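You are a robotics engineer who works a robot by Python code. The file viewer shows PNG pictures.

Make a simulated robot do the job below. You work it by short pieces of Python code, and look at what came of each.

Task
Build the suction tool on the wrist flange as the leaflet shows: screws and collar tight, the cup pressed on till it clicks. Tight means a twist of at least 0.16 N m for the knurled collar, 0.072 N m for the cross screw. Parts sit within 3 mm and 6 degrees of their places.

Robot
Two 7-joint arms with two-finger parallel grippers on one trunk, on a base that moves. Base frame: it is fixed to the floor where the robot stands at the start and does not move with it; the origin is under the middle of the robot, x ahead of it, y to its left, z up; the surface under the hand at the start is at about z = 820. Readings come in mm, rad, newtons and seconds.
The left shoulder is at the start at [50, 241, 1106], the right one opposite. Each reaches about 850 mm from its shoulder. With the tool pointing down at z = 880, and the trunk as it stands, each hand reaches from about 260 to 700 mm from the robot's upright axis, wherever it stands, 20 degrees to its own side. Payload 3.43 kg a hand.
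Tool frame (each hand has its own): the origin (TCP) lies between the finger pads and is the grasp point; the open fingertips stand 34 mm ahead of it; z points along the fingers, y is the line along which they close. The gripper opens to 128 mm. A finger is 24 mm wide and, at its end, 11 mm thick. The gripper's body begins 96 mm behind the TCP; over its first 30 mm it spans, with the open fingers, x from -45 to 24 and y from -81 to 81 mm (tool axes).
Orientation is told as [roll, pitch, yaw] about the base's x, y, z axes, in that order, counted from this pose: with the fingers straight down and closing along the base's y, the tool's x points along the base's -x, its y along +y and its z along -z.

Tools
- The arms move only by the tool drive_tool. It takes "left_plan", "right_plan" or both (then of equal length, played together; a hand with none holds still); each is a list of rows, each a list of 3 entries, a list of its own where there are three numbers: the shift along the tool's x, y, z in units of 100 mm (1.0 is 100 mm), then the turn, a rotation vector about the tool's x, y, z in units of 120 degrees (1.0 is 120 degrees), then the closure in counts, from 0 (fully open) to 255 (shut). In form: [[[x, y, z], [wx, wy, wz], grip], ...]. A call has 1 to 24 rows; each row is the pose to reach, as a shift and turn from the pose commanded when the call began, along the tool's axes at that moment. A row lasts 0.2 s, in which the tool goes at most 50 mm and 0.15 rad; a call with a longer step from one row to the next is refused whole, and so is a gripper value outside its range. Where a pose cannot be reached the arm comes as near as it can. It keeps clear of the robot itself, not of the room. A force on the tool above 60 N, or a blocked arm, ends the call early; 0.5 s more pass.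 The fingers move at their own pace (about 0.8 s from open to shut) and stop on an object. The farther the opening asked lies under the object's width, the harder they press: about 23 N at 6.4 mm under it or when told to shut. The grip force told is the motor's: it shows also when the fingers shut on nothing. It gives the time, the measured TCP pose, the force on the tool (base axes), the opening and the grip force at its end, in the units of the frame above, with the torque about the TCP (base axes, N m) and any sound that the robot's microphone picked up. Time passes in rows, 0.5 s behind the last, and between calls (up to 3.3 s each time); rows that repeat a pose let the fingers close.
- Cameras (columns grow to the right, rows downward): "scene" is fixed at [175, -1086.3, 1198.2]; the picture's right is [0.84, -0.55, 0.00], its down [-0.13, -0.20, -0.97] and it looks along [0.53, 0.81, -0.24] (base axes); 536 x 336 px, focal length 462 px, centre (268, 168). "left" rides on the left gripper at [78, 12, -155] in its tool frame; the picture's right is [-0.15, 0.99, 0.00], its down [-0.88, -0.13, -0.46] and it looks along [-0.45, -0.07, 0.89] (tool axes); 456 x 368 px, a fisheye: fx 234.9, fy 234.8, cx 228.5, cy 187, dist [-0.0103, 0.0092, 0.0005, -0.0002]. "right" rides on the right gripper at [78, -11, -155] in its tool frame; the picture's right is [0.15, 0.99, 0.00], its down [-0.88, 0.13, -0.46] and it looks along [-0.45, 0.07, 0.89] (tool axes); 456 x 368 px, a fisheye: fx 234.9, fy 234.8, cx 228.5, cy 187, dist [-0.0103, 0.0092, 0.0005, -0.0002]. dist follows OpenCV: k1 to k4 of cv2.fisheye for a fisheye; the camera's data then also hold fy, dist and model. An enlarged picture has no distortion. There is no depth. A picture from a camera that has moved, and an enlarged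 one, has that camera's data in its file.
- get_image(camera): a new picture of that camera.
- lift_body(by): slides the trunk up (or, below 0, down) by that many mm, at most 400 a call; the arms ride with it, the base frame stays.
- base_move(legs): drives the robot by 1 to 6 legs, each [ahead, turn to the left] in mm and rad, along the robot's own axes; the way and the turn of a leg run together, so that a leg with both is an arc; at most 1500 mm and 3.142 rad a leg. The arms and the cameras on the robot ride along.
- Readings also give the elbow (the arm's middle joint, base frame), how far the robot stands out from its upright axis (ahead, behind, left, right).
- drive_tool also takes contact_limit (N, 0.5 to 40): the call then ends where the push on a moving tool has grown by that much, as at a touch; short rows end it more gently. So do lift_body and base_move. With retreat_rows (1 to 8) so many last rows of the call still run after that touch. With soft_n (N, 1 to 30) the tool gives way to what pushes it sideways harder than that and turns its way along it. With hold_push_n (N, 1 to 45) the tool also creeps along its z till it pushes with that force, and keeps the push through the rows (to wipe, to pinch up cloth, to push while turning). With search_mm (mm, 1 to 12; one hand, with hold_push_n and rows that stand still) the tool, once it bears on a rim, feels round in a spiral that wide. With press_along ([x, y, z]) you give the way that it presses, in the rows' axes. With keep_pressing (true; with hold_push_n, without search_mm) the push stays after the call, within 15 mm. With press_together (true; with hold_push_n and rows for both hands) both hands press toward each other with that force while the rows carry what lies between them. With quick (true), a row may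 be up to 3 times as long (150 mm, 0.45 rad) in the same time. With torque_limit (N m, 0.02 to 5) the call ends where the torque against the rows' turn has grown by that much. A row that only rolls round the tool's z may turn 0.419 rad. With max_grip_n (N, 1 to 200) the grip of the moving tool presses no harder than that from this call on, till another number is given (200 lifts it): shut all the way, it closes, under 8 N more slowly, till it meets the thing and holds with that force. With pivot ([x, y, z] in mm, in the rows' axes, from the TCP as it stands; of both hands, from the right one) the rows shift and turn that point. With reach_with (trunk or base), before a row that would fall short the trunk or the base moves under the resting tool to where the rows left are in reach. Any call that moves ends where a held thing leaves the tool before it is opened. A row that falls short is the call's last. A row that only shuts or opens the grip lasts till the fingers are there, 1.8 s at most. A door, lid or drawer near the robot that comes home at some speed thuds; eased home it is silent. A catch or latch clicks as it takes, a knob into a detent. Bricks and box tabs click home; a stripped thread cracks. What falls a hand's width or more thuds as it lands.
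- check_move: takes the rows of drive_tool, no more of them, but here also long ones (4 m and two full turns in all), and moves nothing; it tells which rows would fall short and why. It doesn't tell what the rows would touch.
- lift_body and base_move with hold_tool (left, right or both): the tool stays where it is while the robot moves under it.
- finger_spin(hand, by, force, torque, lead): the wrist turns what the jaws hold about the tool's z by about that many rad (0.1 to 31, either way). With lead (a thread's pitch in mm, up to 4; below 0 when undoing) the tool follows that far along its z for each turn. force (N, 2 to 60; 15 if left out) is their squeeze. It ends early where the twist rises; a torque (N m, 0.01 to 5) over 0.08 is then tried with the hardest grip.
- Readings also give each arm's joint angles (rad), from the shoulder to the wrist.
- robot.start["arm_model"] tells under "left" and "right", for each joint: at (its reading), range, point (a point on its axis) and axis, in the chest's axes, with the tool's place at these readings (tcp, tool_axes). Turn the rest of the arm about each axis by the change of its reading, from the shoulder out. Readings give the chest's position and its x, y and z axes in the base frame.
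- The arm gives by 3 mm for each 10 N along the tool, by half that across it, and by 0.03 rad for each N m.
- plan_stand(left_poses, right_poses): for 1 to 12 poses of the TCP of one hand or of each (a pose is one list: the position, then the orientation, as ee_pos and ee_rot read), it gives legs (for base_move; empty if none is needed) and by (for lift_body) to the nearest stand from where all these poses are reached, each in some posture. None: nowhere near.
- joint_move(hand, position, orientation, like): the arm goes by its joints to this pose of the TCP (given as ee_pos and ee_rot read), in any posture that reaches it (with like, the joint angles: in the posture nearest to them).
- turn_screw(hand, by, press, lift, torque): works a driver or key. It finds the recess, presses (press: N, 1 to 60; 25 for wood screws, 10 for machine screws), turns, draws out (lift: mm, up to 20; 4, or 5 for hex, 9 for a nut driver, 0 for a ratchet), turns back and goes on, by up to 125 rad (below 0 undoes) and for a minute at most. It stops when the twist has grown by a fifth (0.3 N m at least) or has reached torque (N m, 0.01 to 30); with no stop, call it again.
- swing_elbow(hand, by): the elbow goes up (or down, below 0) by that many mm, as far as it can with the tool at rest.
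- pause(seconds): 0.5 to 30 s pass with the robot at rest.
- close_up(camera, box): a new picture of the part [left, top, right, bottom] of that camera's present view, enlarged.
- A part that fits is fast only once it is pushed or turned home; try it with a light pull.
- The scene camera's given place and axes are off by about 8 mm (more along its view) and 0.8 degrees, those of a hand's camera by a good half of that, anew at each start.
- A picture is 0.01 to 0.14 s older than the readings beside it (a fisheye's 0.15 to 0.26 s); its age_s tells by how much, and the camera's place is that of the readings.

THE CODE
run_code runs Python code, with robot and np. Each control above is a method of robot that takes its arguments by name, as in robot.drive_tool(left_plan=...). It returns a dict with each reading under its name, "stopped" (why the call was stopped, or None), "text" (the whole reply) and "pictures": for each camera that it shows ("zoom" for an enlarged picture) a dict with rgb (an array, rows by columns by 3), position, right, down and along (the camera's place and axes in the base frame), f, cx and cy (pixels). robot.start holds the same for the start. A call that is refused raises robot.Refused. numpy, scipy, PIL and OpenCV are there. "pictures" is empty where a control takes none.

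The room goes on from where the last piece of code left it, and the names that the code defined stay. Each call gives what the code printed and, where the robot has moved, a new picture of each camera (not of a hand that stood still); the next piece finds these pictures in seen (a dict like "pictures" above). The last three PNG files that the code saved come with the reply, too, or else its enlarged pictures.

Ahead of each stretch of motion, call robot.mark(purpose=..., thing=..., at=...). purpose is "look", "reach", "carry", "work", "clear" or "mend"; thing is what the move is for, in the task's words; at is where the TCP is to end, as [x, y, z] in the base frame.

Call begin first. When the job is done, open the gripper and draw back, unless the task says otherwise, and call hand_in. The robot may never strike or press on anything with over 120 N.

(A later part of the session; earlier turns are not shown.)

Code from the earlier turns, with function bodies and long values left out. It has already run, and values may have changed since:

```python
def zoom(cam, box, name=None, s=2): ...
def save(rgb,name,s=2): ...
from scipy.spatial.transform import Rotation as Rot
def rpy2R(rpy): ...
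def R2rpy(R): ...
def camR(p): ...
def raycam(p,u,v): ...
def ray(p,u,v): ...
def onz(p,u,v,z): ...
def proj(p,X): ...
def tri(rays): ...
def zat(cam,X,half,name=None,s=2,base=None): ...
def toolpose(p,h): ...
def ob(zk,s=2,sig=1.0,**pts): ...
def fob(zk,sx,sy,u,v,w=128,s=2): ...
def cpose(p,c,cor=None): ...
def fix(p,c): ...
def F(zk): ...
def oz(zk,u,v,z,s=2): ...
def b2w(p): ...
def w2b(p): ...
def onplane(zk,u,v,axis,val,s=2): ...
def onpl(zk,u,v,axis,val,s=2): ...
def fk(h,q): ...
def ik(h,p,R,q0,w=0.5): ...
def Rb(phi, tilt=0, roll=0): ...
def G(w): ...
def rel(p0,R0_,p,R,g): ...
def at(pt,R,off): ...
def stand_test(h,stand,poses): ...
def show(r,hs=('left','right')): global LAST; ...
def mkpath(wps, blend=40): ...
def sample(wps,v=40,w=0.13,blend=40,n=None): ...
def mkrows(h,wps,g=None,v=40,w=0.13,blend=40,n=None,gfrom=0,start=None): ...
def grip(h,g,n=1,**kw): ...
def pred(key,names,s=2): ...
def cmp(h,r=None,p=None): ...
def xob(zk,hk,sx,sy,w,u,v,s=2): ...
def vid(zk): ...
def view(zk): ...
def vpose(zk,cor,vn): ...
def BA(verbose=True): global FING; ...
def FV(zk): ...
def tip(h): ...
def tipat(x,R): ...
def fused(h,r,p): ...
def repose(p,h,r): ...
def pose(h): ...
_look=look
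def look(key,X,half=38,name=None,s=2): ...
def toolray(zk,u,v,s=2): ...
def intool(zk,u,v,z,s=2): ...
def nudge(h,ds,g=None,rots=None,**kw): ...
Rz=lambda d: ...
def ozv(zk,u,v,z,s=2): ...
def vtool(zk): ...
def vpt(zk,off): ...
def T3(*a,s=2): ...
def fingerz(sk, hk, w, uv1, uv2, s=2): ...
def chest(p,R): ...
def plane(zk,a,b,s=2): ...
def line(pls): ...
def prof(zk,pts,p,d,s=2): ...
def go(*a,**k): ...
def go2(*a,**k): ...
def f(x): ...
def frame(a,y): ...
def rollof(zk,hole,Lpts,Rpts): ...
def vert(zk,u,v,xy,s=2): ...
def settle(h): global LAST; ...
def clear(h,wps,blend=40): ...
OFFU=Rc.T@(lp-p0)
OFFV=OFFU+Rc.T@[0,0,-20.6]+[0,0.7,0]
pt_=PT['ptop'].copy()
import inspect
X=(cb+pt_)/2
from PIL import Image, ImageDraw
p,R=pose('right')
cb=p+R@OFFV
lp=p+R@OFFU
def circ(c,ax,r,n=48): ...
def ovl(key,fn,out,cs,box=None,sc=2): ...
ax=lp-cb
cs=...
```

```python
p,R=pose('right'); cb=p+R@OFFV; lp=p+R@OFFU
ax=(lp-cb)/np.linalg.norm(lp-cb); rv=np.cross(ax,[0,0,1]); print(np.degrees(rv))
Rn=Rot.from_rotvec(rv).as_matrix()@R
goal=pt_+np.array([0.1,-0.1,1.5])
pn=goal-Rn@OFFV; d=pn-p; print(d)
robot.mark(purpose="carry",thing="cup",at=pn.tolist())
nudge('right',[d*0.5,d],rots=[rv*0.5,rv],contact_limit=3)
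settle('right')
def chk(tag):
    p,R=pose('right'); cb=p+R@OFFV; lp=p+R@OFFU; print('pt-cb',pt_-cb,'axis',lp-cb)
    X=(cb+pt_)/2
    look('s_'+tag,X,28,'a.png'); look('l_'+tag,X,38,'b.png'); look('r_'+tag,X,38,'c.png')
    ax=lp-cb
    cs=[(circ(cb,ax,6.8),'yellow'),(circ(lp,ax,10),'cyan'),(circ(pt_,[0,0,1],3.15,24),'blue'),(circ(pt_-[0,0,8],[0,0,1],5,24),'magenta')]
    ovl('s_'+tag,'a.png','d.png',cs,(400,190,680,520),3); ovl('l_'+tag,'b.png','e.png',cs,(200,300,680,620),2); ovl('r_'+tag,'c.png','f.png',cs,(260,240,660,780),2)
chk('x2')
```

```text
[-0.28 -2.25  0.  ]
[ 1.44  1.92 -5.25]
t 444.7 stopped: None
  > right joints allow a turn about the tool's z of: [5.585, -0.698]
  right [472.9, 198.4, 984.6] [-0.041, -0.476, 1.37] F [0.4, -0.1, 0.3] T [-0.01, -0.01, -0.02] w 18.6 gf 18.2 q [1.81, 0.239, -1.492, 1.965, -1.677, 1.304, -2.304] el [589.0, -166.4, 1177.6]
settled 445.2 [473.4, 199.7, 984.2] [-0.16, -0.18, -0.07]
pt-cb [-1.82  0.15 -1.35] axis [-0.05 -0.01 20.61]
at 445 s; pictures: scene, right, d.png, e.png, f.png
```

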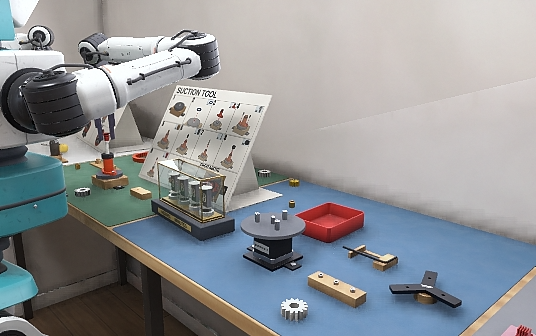

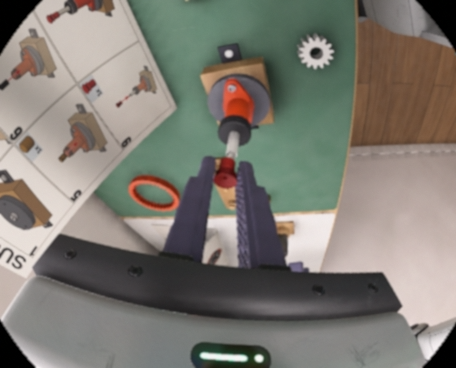

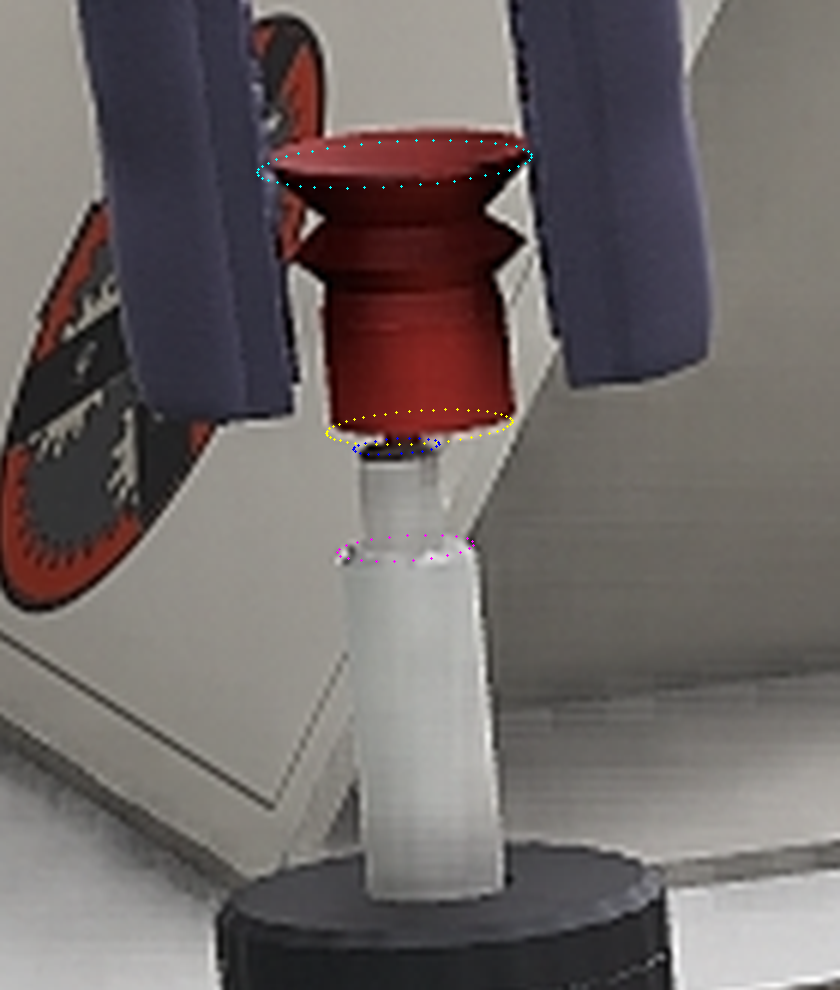

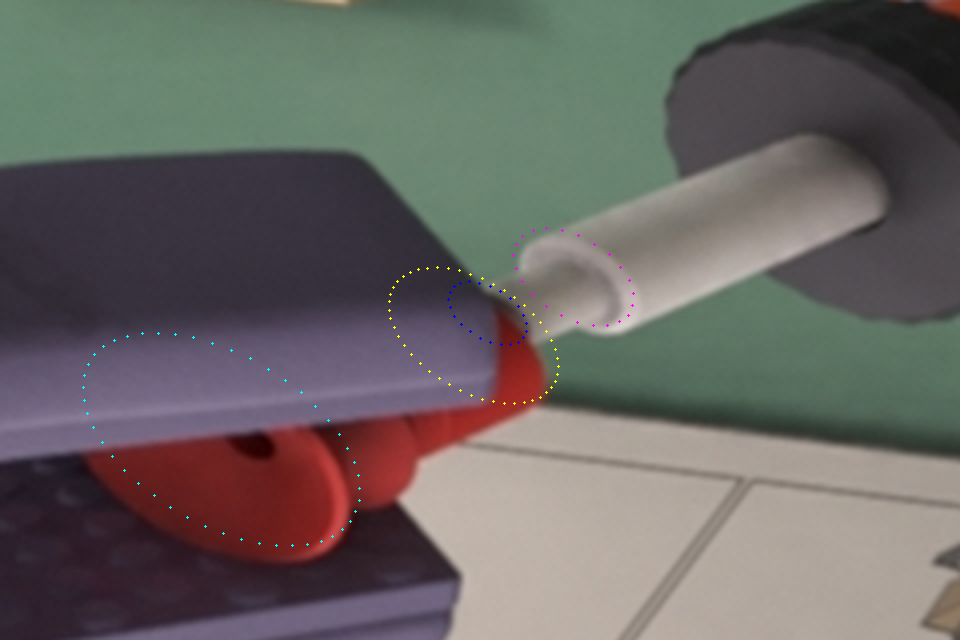

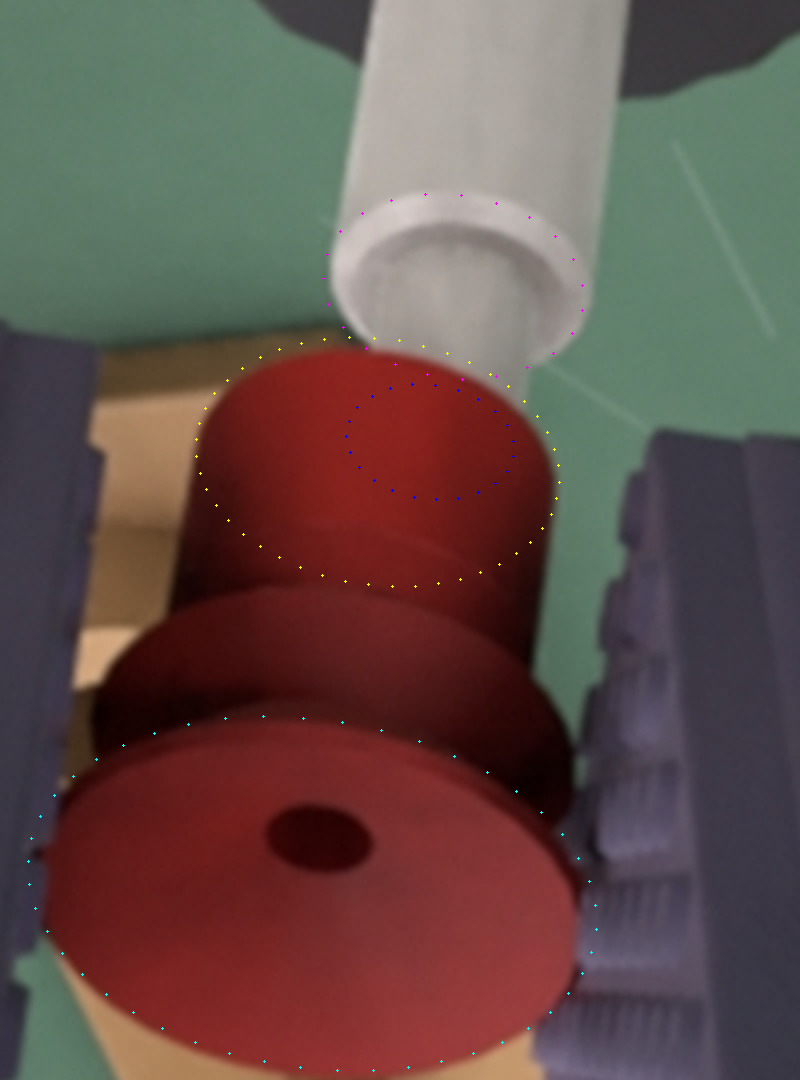

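```python
nudge('right',[[-1.6,0.2,-0.6]],contact_limit=3)
settle('right'); chk('x3')
```

```text
t 445.7 stopped: None
  > right joints allow a turn about the tool's z of: [5.585, -0.698]
  right [474.0, 198.8, 984.2] [-0.041, -0.476, 1.368] F [-0.1, 0.6, -1.2] T [-0.01, -0.02, -0.04] w 18.6 gf 18.7 q [1.808, 0.237, -1.494, 1.965, -1.679, 1.304, -2.3] el [591.5, -161.7, 1177.7]
settled 446.2 [473.8, 198.8, 984.1] [0.21, -0.12, -0.46]
pt-cb [-1.94  0.16 -0.61] axis [-0.07 -0.   20.61]
at 446 s; pictures: scene, d.png, e.png, f.png
```

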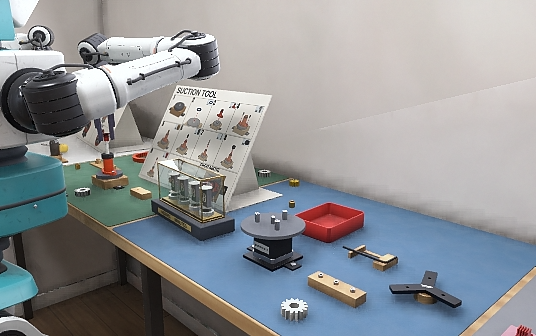

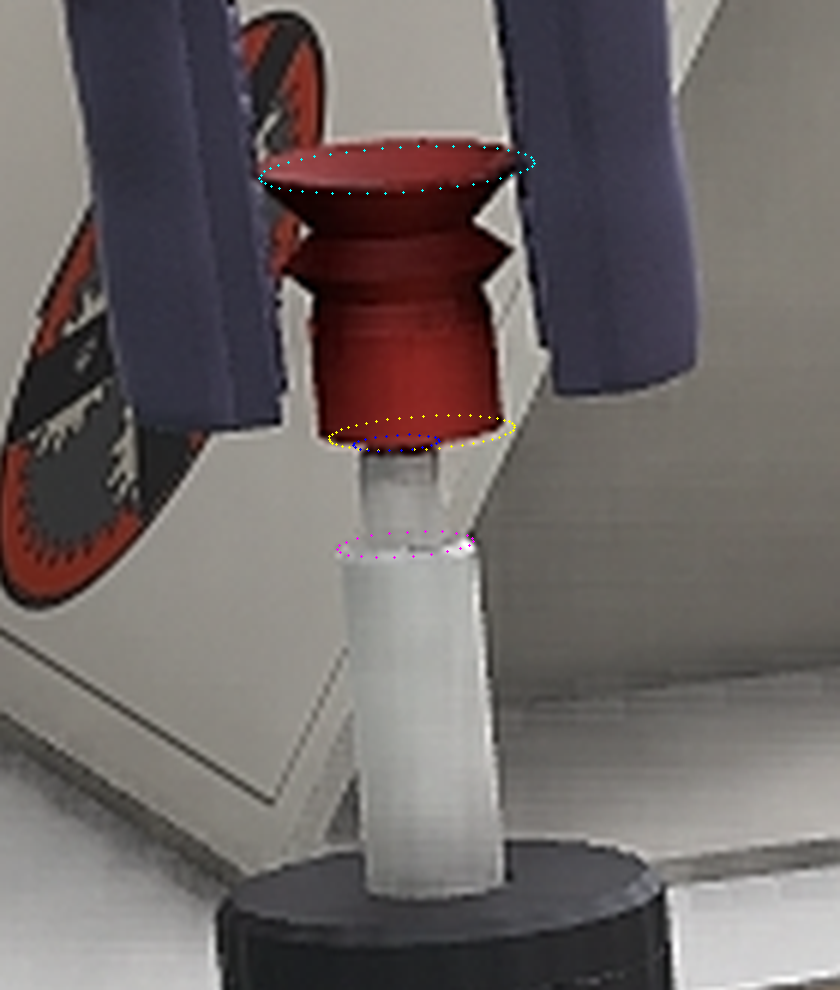

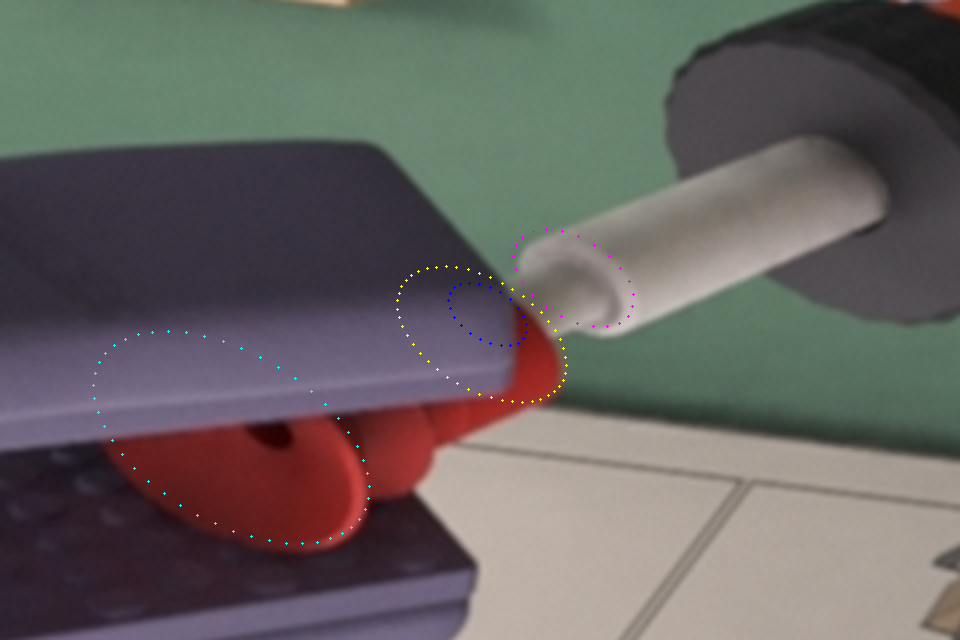

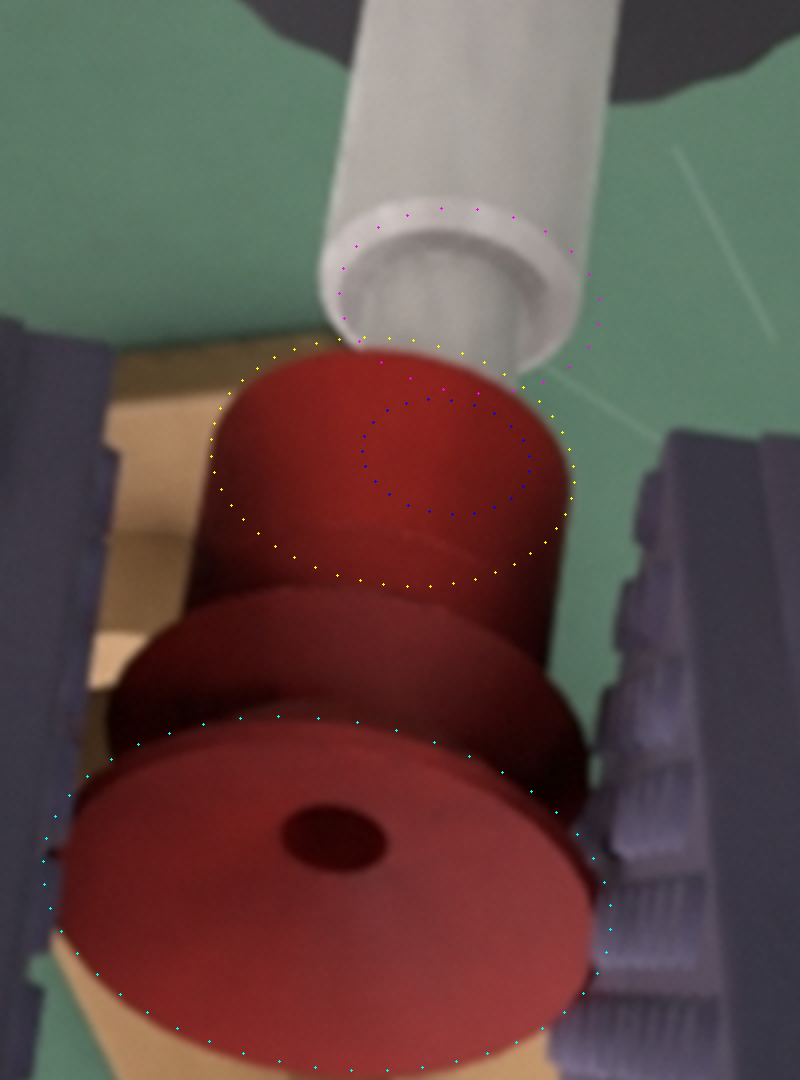

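```python
p,R=pose('right')
robot.mark(purpose="carry",thing="cup",at=(p+[-0.9,0,-6]).tolist())
r=nudge('right',[[-0.9,0.1,-0.2],[-0.9,0.1,-1.2],[-0.9,0.1,-2.5],[-0.9,0.1,-4],[-0.9,0.1,-6]],contact_limit=3)
settle('right'); chk('x4')
```

```text
t 447.9 stopped: stopped in row 5 (right hand): the force on the tool changed by as much as was asked; the commanded pose now lies on the row's line, as far along as the tool got
  > right joints allow a turn about the tool's z of: [5.585, -0.698]
  > stopped in row 5 (right hand): the force on the tool changed by as much as was asked; the commanded pose now lies on the row's line, as far along as the tool got
  right [473.1, 201.4, 981.4] [-0.041, -0.476, 1.37] F [0.8, 0.0, 0.0] T [0.03, 0.0, 0.01] w 18.6 gf 17.7 q [1.805, 0.234, -1.497, 1.967, -1.686, 1.3, -2.297] el [590.3, -162.6, 1176.2]
settled 448.4 [473.0, 201.5, 981.5] [-0.02, 0.21, -0.28]
pt-cb [-1.13 -1.34  1.74] axis [-0.05 -0.02 20.61]
at 448 s; pictures: scene, d.png, e.png, f.png
```

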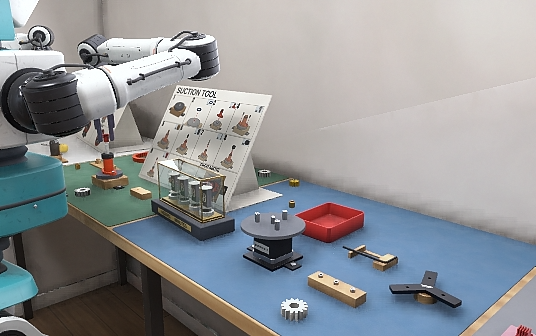

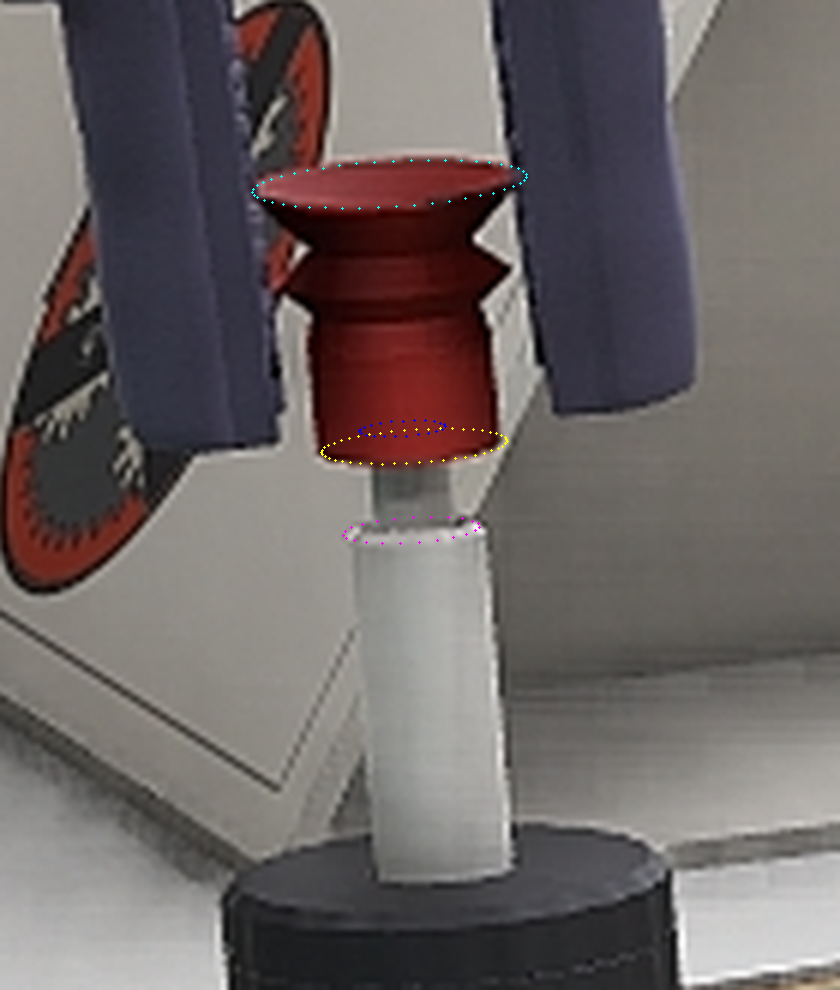

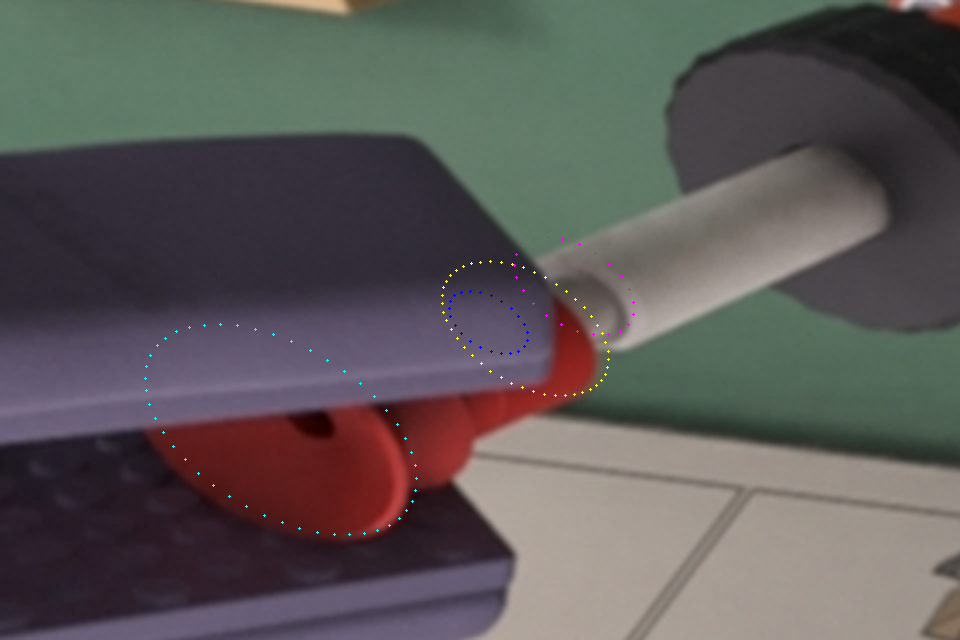

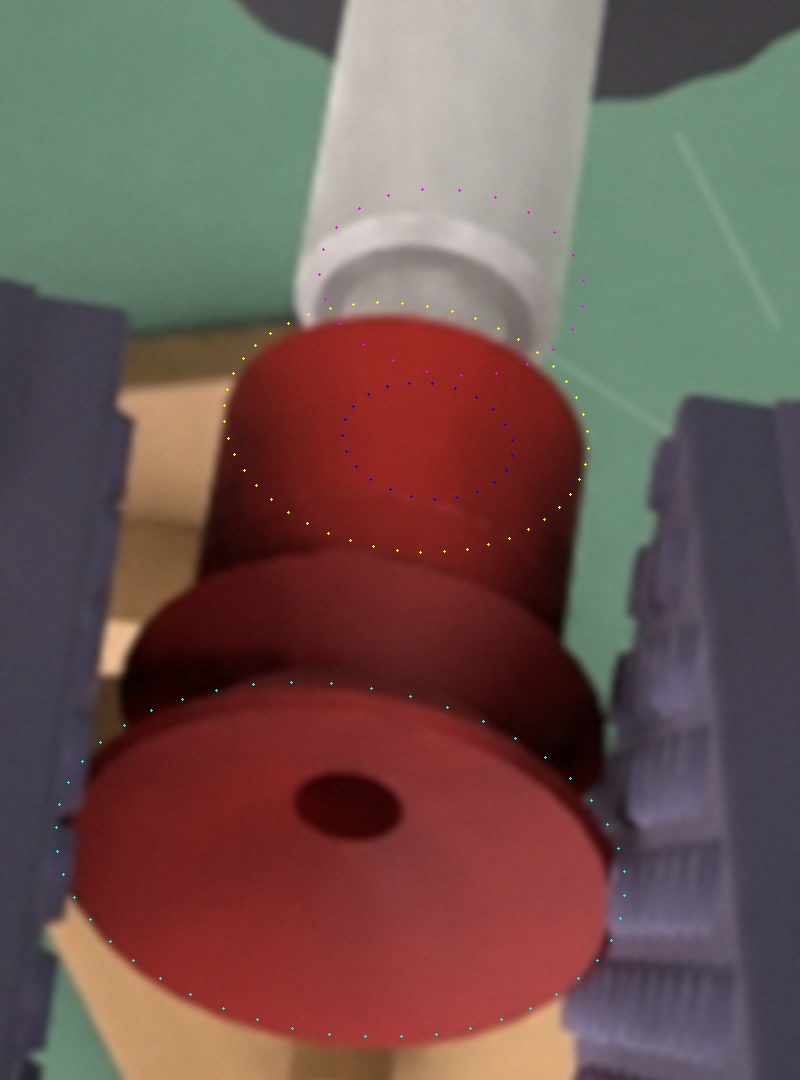

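```python
p,R=pose('right')
robot.mark(purpose="work",thing="cup",at=(p+[0,0,-16]).tolist())
r=nudge('right',[[0,0,-z] for z in (1.5,3,4.5,6,7.5,9,10.5,12,14,16)],contact_limit=14,max_grip_n=200)
print(r['text'])
settle('right'); chk('x5')
```

```text
t 451.3 stopped: stopped in row 10 (right hand): the force on the tool changed by as much as was asked; the commanded pose now lies on the row's line, as far along as the tool got
  > right joints allow a turn about the tool's z of: [5.585, -0.698]
  > heard: snap
  > stopped in row 10 (right hand): the force on the tool changed by as much as was asked; the commanded pose now lies on the row's line, as far along as the tool got
  right [470.9, 202.7, 975.3] [-0.042, -0.485, 1.368] F [-0.3, 0.1, 1.9] T [0.02, -0.06, 0.0] w 18.6 gf 18.1 q [1.792, 0.237, -1.51, 1.981, -1.717, 1.286, -2.279] el [594.6, -161.4, 1172.1]
t: 451.3
left_ee_pos: [374.1, 448.5, 994.0]
left_ee_rot: [0.008, 0.0, 0.494]
left_ft_force: [0.4, 0.6, -0.2]
left_ft_torque: [-0.02, 0.0, -0.01]
left_gripper_width: 25.5
left_grasp_force: 0.0
left_joint angles: [1.73, 1.227, -1.351, 1.922, -1.391, 1.902, -2.334]
left_elbow: [97.8, 514.8, 1129.3]
right_ee_pos: [470.9, 202.7, 975.3]
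right_ee_rot: [-0.042, -0.485, 1.368]
right_ft_force: [-0.3, 0.1, 1.9]
right_ft_torque: [0.02, -0.06, 0.0]
right_gripper_width: 18.6
right_grasp_force: 18.1
right_joint angles: [1.792, 0.237, -1.51, 1.981, -1.717, 1.286, -2.279]
right_elbow: [594.6, -161.4, 1172.1]
right joints allow a turn about the tool's z of: [5.585, -0.698]
trunk travel left (down, up): [-276.0, 125.0]
robot x, y, heading: [152.7, -35.2, 0.414]
stands out: [442.0, 280.0, 591.0, 348.0]
chest position: [154.7, -34.9, 1105.3]
chest axes: [[0.9155, 0.4023, 0.0002], [-0.4023, 0.9155, 0.0001], [-0.0001, -0.0001, 1.0]]
heard: snap
stopped in row 10 (right hand): the force on the tool changed by as much as was asked; the commanded pose now lies on the row's line, as far along as the tool got
settled 451.8 [471.3, 200.3, 974.3] [-0.01, 0.35, 2.48]
pt-cb [ 0.34 -0.75  8.37] axis [-0.01 -0.14 20.61]
at 452 s; pictures: scene, right, d.png, e.png, f.png
```

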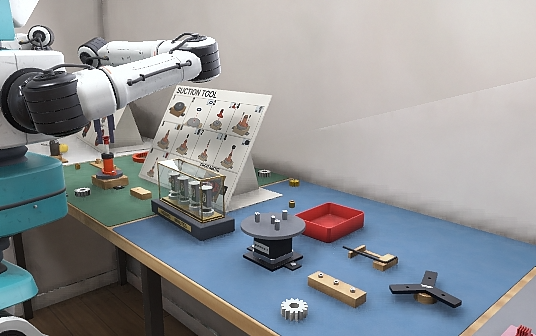

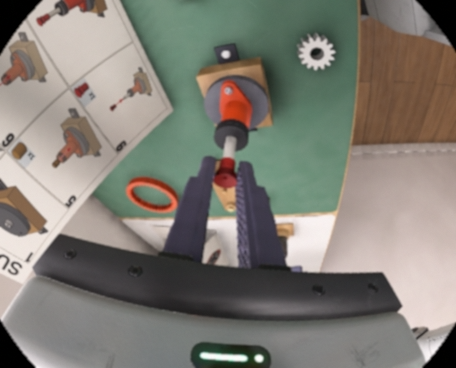

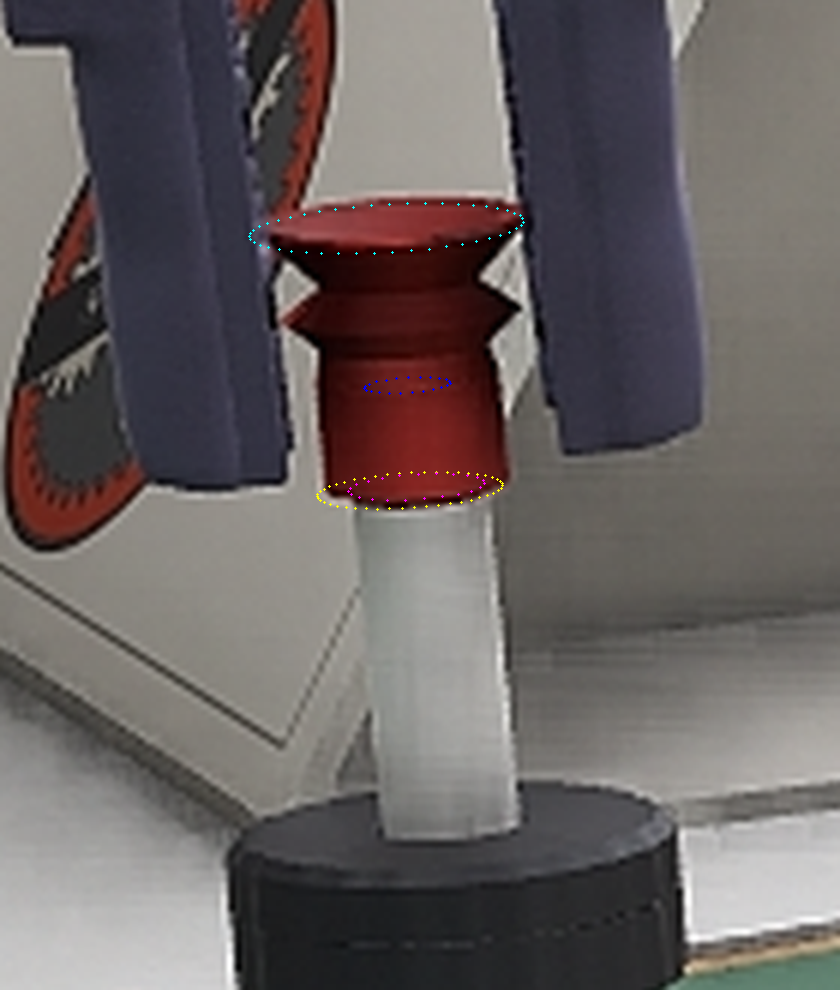

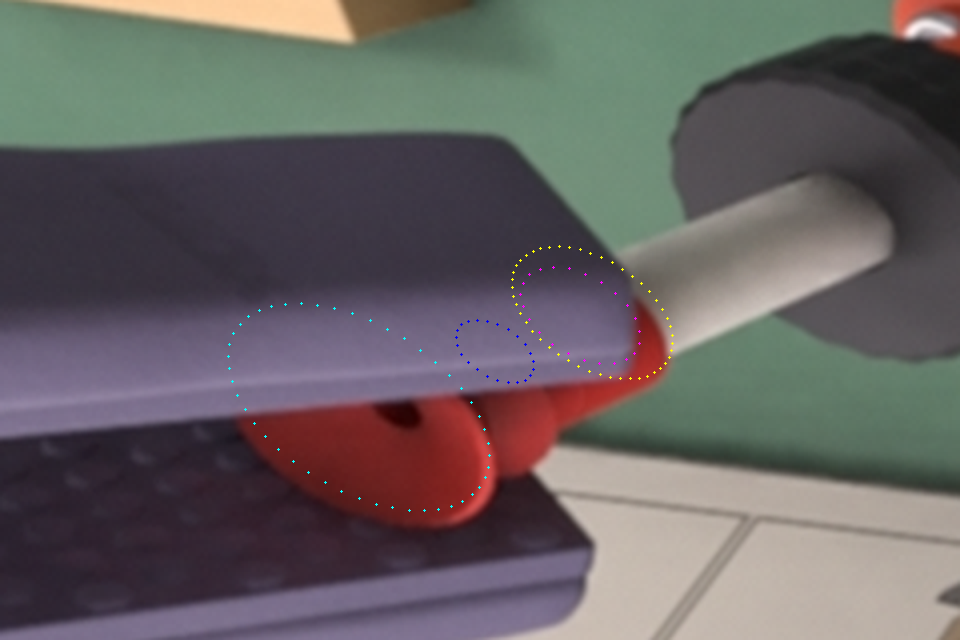

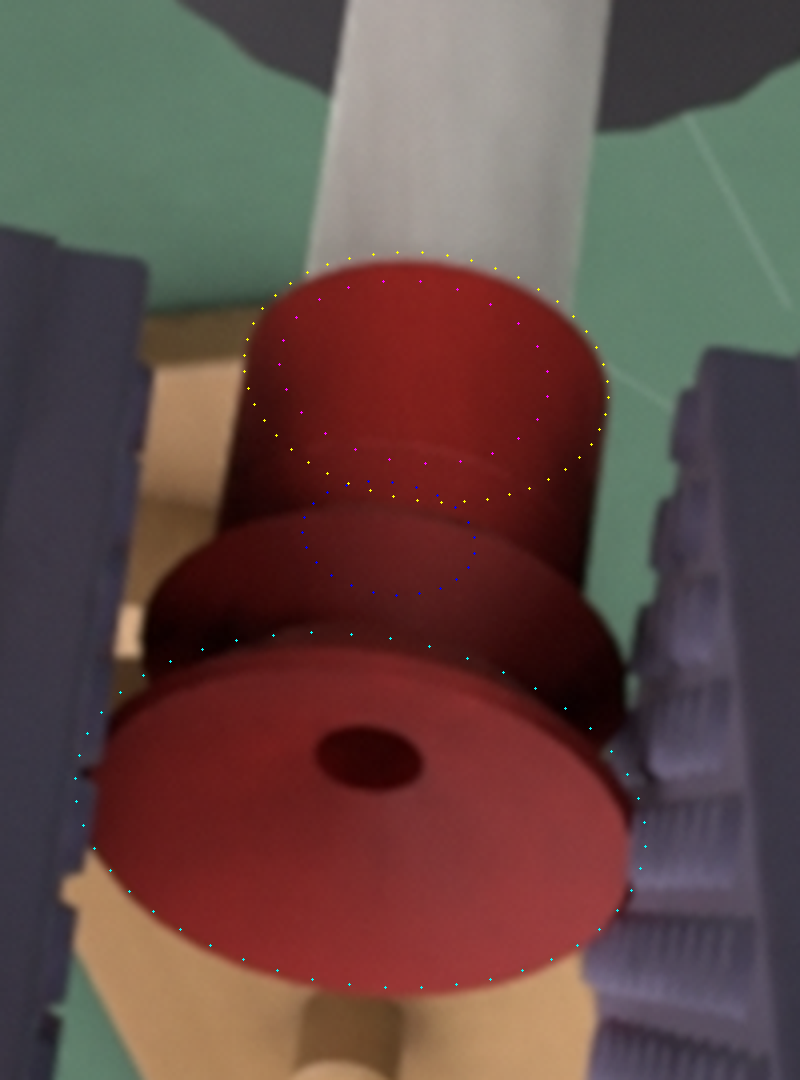

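```python
p,R=pose('right')
robot.mark(purpose="work",thing="cup",at=(p+[0,0,2.5]).tolist())
r=nudge('right',[[0,0,z] for z in (0.8,1.6,2.4,2.4,2.4,2.4)],contact_limit=7)
chk('x6')
```

```text
t 453.1 stopped: None
  > right joints allow a turn about the tool's z of: [5.585, -0.698]
  right [472.2, 200.0, 976.6] [-0.038, -0.478, 1.368] F [-0.2, 0.5, -0.7] T [0.0, -0.02, -0.04] w 18.6 gf 18.1 q [1.794, 0.239, -1.504, 1.977, -1.703, 1.292, -2.288] el [592.1, -163.5, 1171.8]
   right_mean force [0.17, 0.3, 0.04]
pt-cb [-0.3  -0.58  7.1 ] axis [-0.01 -0.07 20.61]
at 453 s; pictures: scene, d.png, e.png, f.png
```

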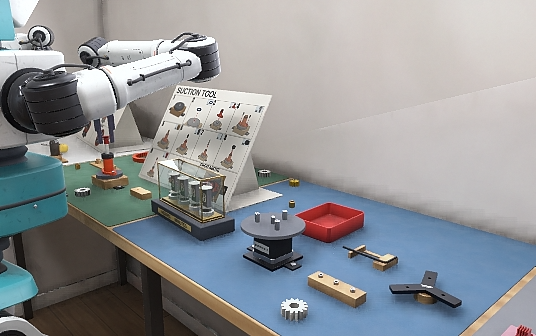

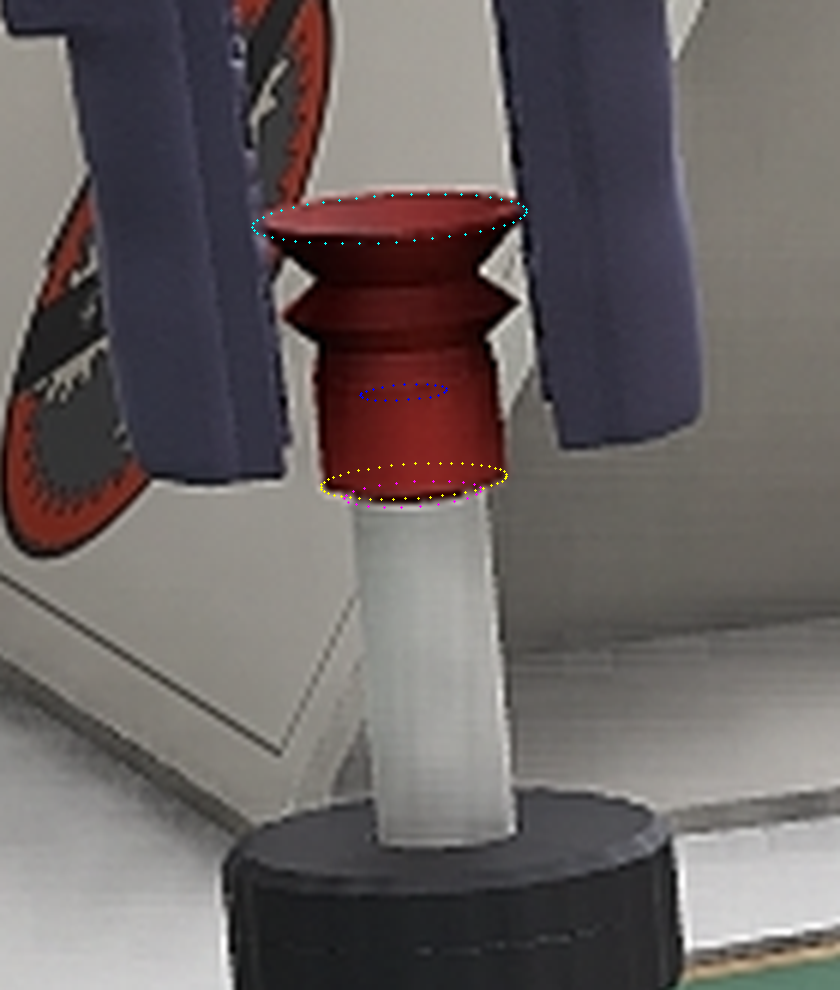

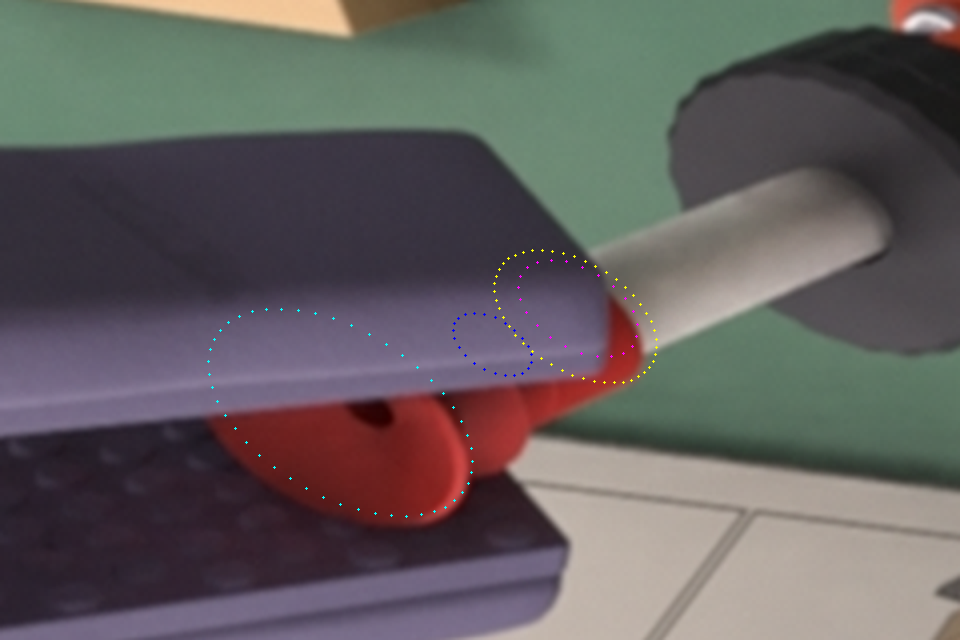

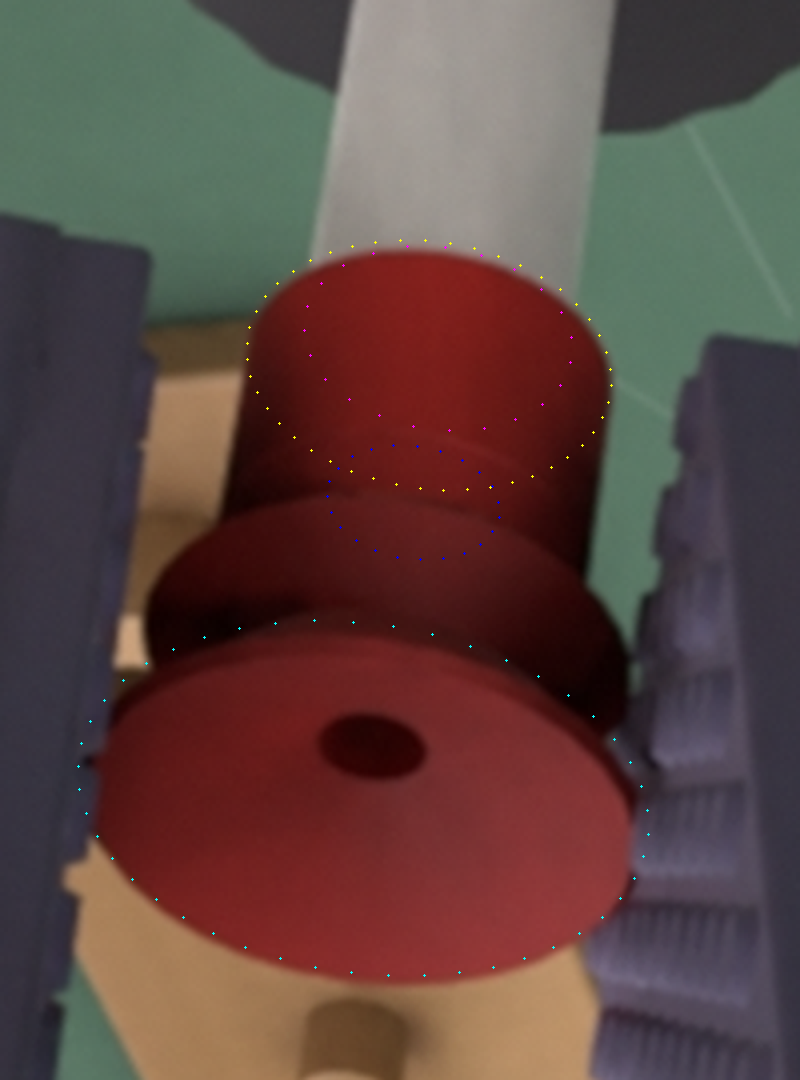

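```python
r=nudge('right',[[0,0,z] for z in (0.7,1.4,2.0,2.0,2.0,2.0)],contact_limit=5)
chk('x7')
```

```text
t 454.9 stopped: stopped in row 6 (right hand): the force on the tool changed by as much as was asked; the commanded pose now lies on the row's line, as far along as the tool got
  > right joints allow a turn about the tool's z of: [5.585, -0.698]
  > stopped in row 6 (right hand): the force on the tool changed by as much as was asked; the commanded pose now lies on the row's line, as far along as the tool got
  right [472.4, 200.5, 976.9] [-0.04, -0.475, 1.368] F [-0.1, 0.5, -0.6] T [0.0, 0.0, 0.03] w 18.6 gf 18.1 q [1.794, 0.236, -1.504, 1.972, -1.7, 1.293, -2.292] el [592.3, -162.8, 1173.7]
   right_mean force [-0.11, 0.25, -5.08]
pt-cb [-0.63 -1.03  6.58] axis [-0.02 -0.   20.61]
at 455 s; pictures: scene, d.png, e.png, f.png
```

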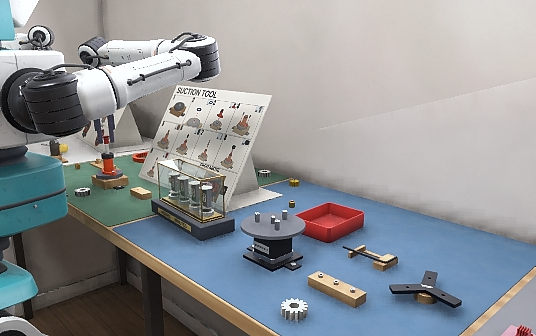

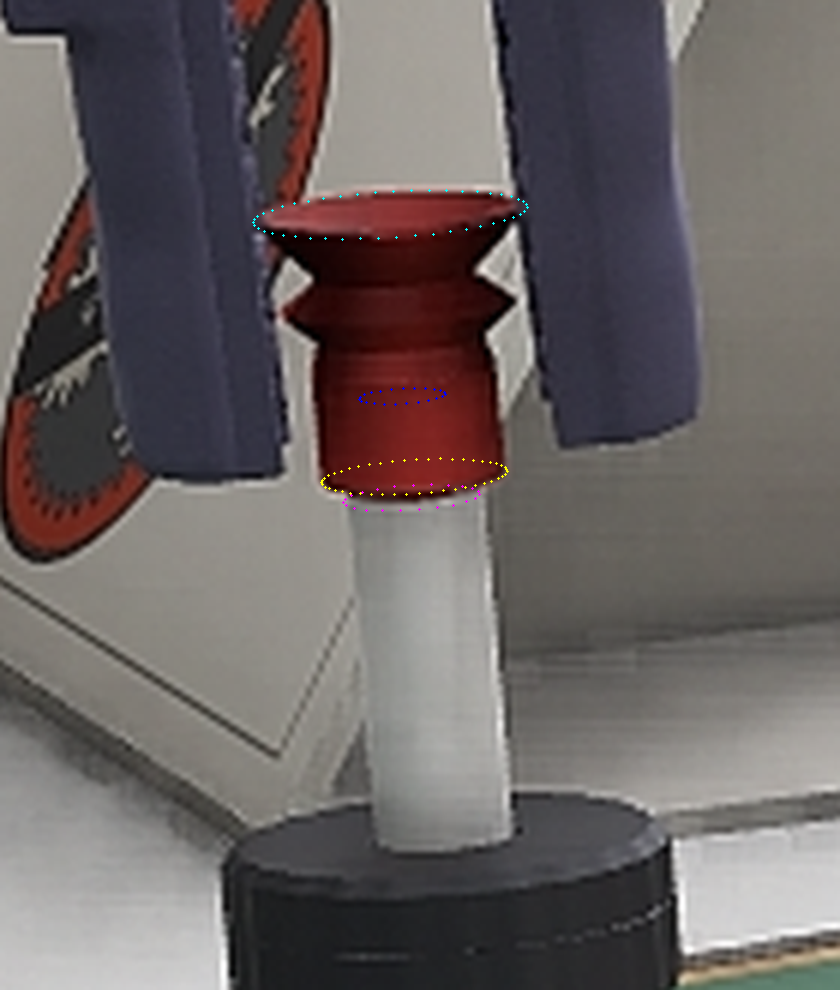

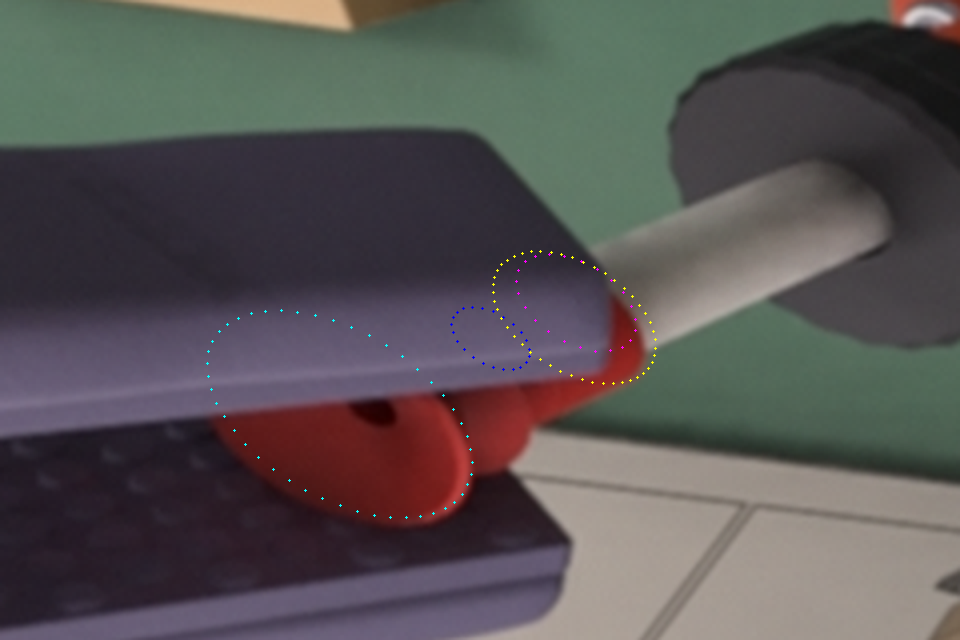

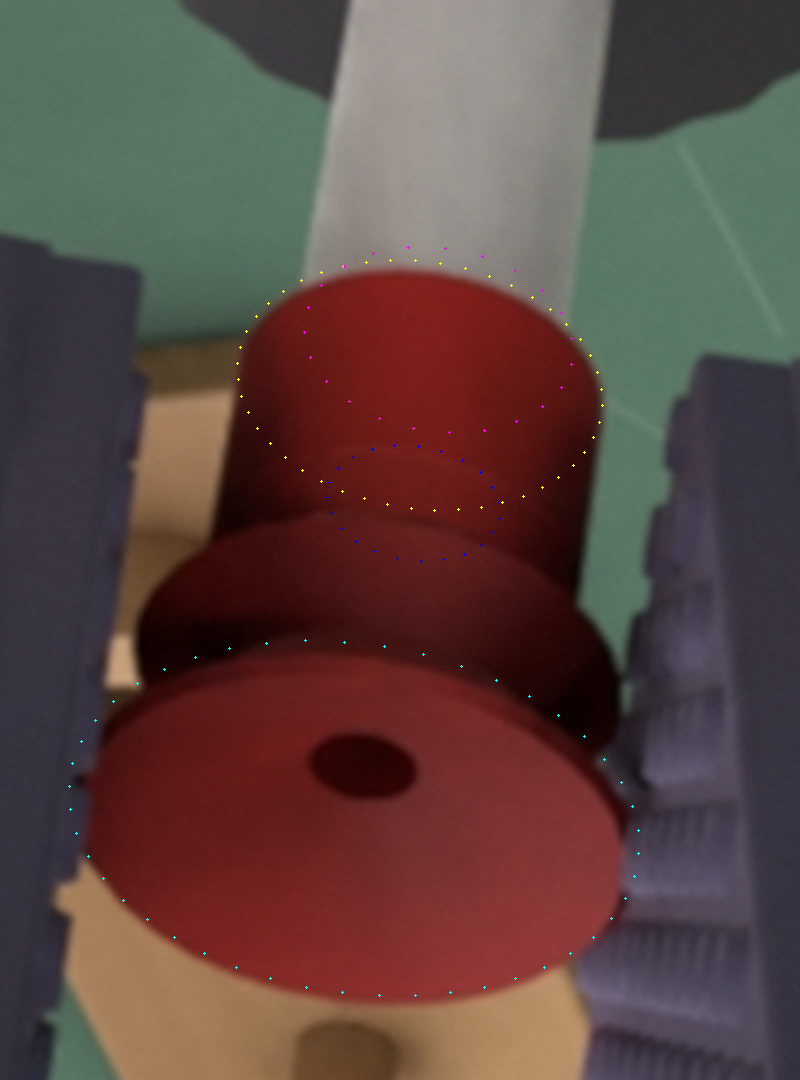

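```python
p,R=pose('right'); print(R[:,2])
w1=p-R[:,2]*40
for w2 in (p-R[:,2]*100+np.array([-10,-25,0]), p+np.array([-10,-90,70])):
    try:
        print(w2); go('right',[(w1,R),(w2,R)],g=G(45),dry=True); print(clear('right',[(w1,R),(w2,R)]))
    except Exception as e: print('no',e)
```

```text
[ 0.13  0.44 -0.89]
[ 448.85  132.02 1065.23]
5 every row is in reach
[125. 360. 147.]
[ 461.94  110.94 1046.35]
5 every row is in reach
[125. 360. 147.]
at 455 s; pictures: scene
```

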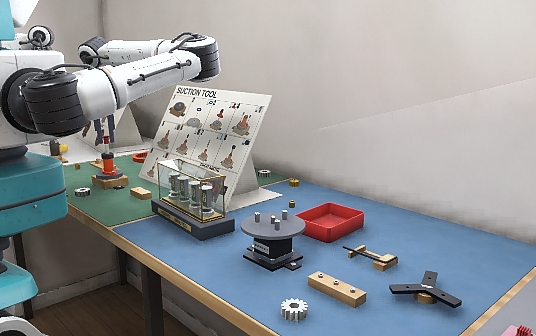

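```python
p,R=pose('right'); w1=p-R[:,2]*40; w2=p-R[:,2]*100+np.array([-10,-25,0])
robot.mark(purpose="clear",thing="cup",at=w2.tolist())
r=grip('right',G(45))
assert r['right_gripper_width']>35
go('right',[(w1,R),(w2,R)],g=G(70))
X=np.array([475,212,895.])
look('s_z1',X,45,'a.png'); look('l_z1',X,55,'b.png'); look('r_z1',X,45,'c.png')
```

```text
t 455.6 stopped: None
  > right joints allow a turn about the tool's z of: [5.585, -0.698]
  right [472.3, 200.2, 977.1] [-0.037, -0.477, 1.368] F [0.7, -0.5, 0.6] T [0.01, -0.01, 0.01] w 45.8 gf 0.0 q [1.794, 0.237, -1.504, 1.974, -1.7, 1.293, -2.292] el [591.5, -162.9, 1175.9]
   right_mean force [0.01, 0.06, -0.68]
t 457.0 stopped: None
  > right joints allow a turn about the tool's z of: [5.934, -0.698]
  right [447.0, 131.4, 1064.8] [-0.037, -0.479, 1.368] F [0.0, 0.8, -0.1] T [0.02, -0.01, 0.0] w 70.3 gf 0.0 q [1.946, 0.384, -1.292, 2.121, -1.438, 1.445, -2.265] el [587.0, -214.0, 1220.7]
at 457 s; pictures: scene, right, a.png, b.png, c.png
```

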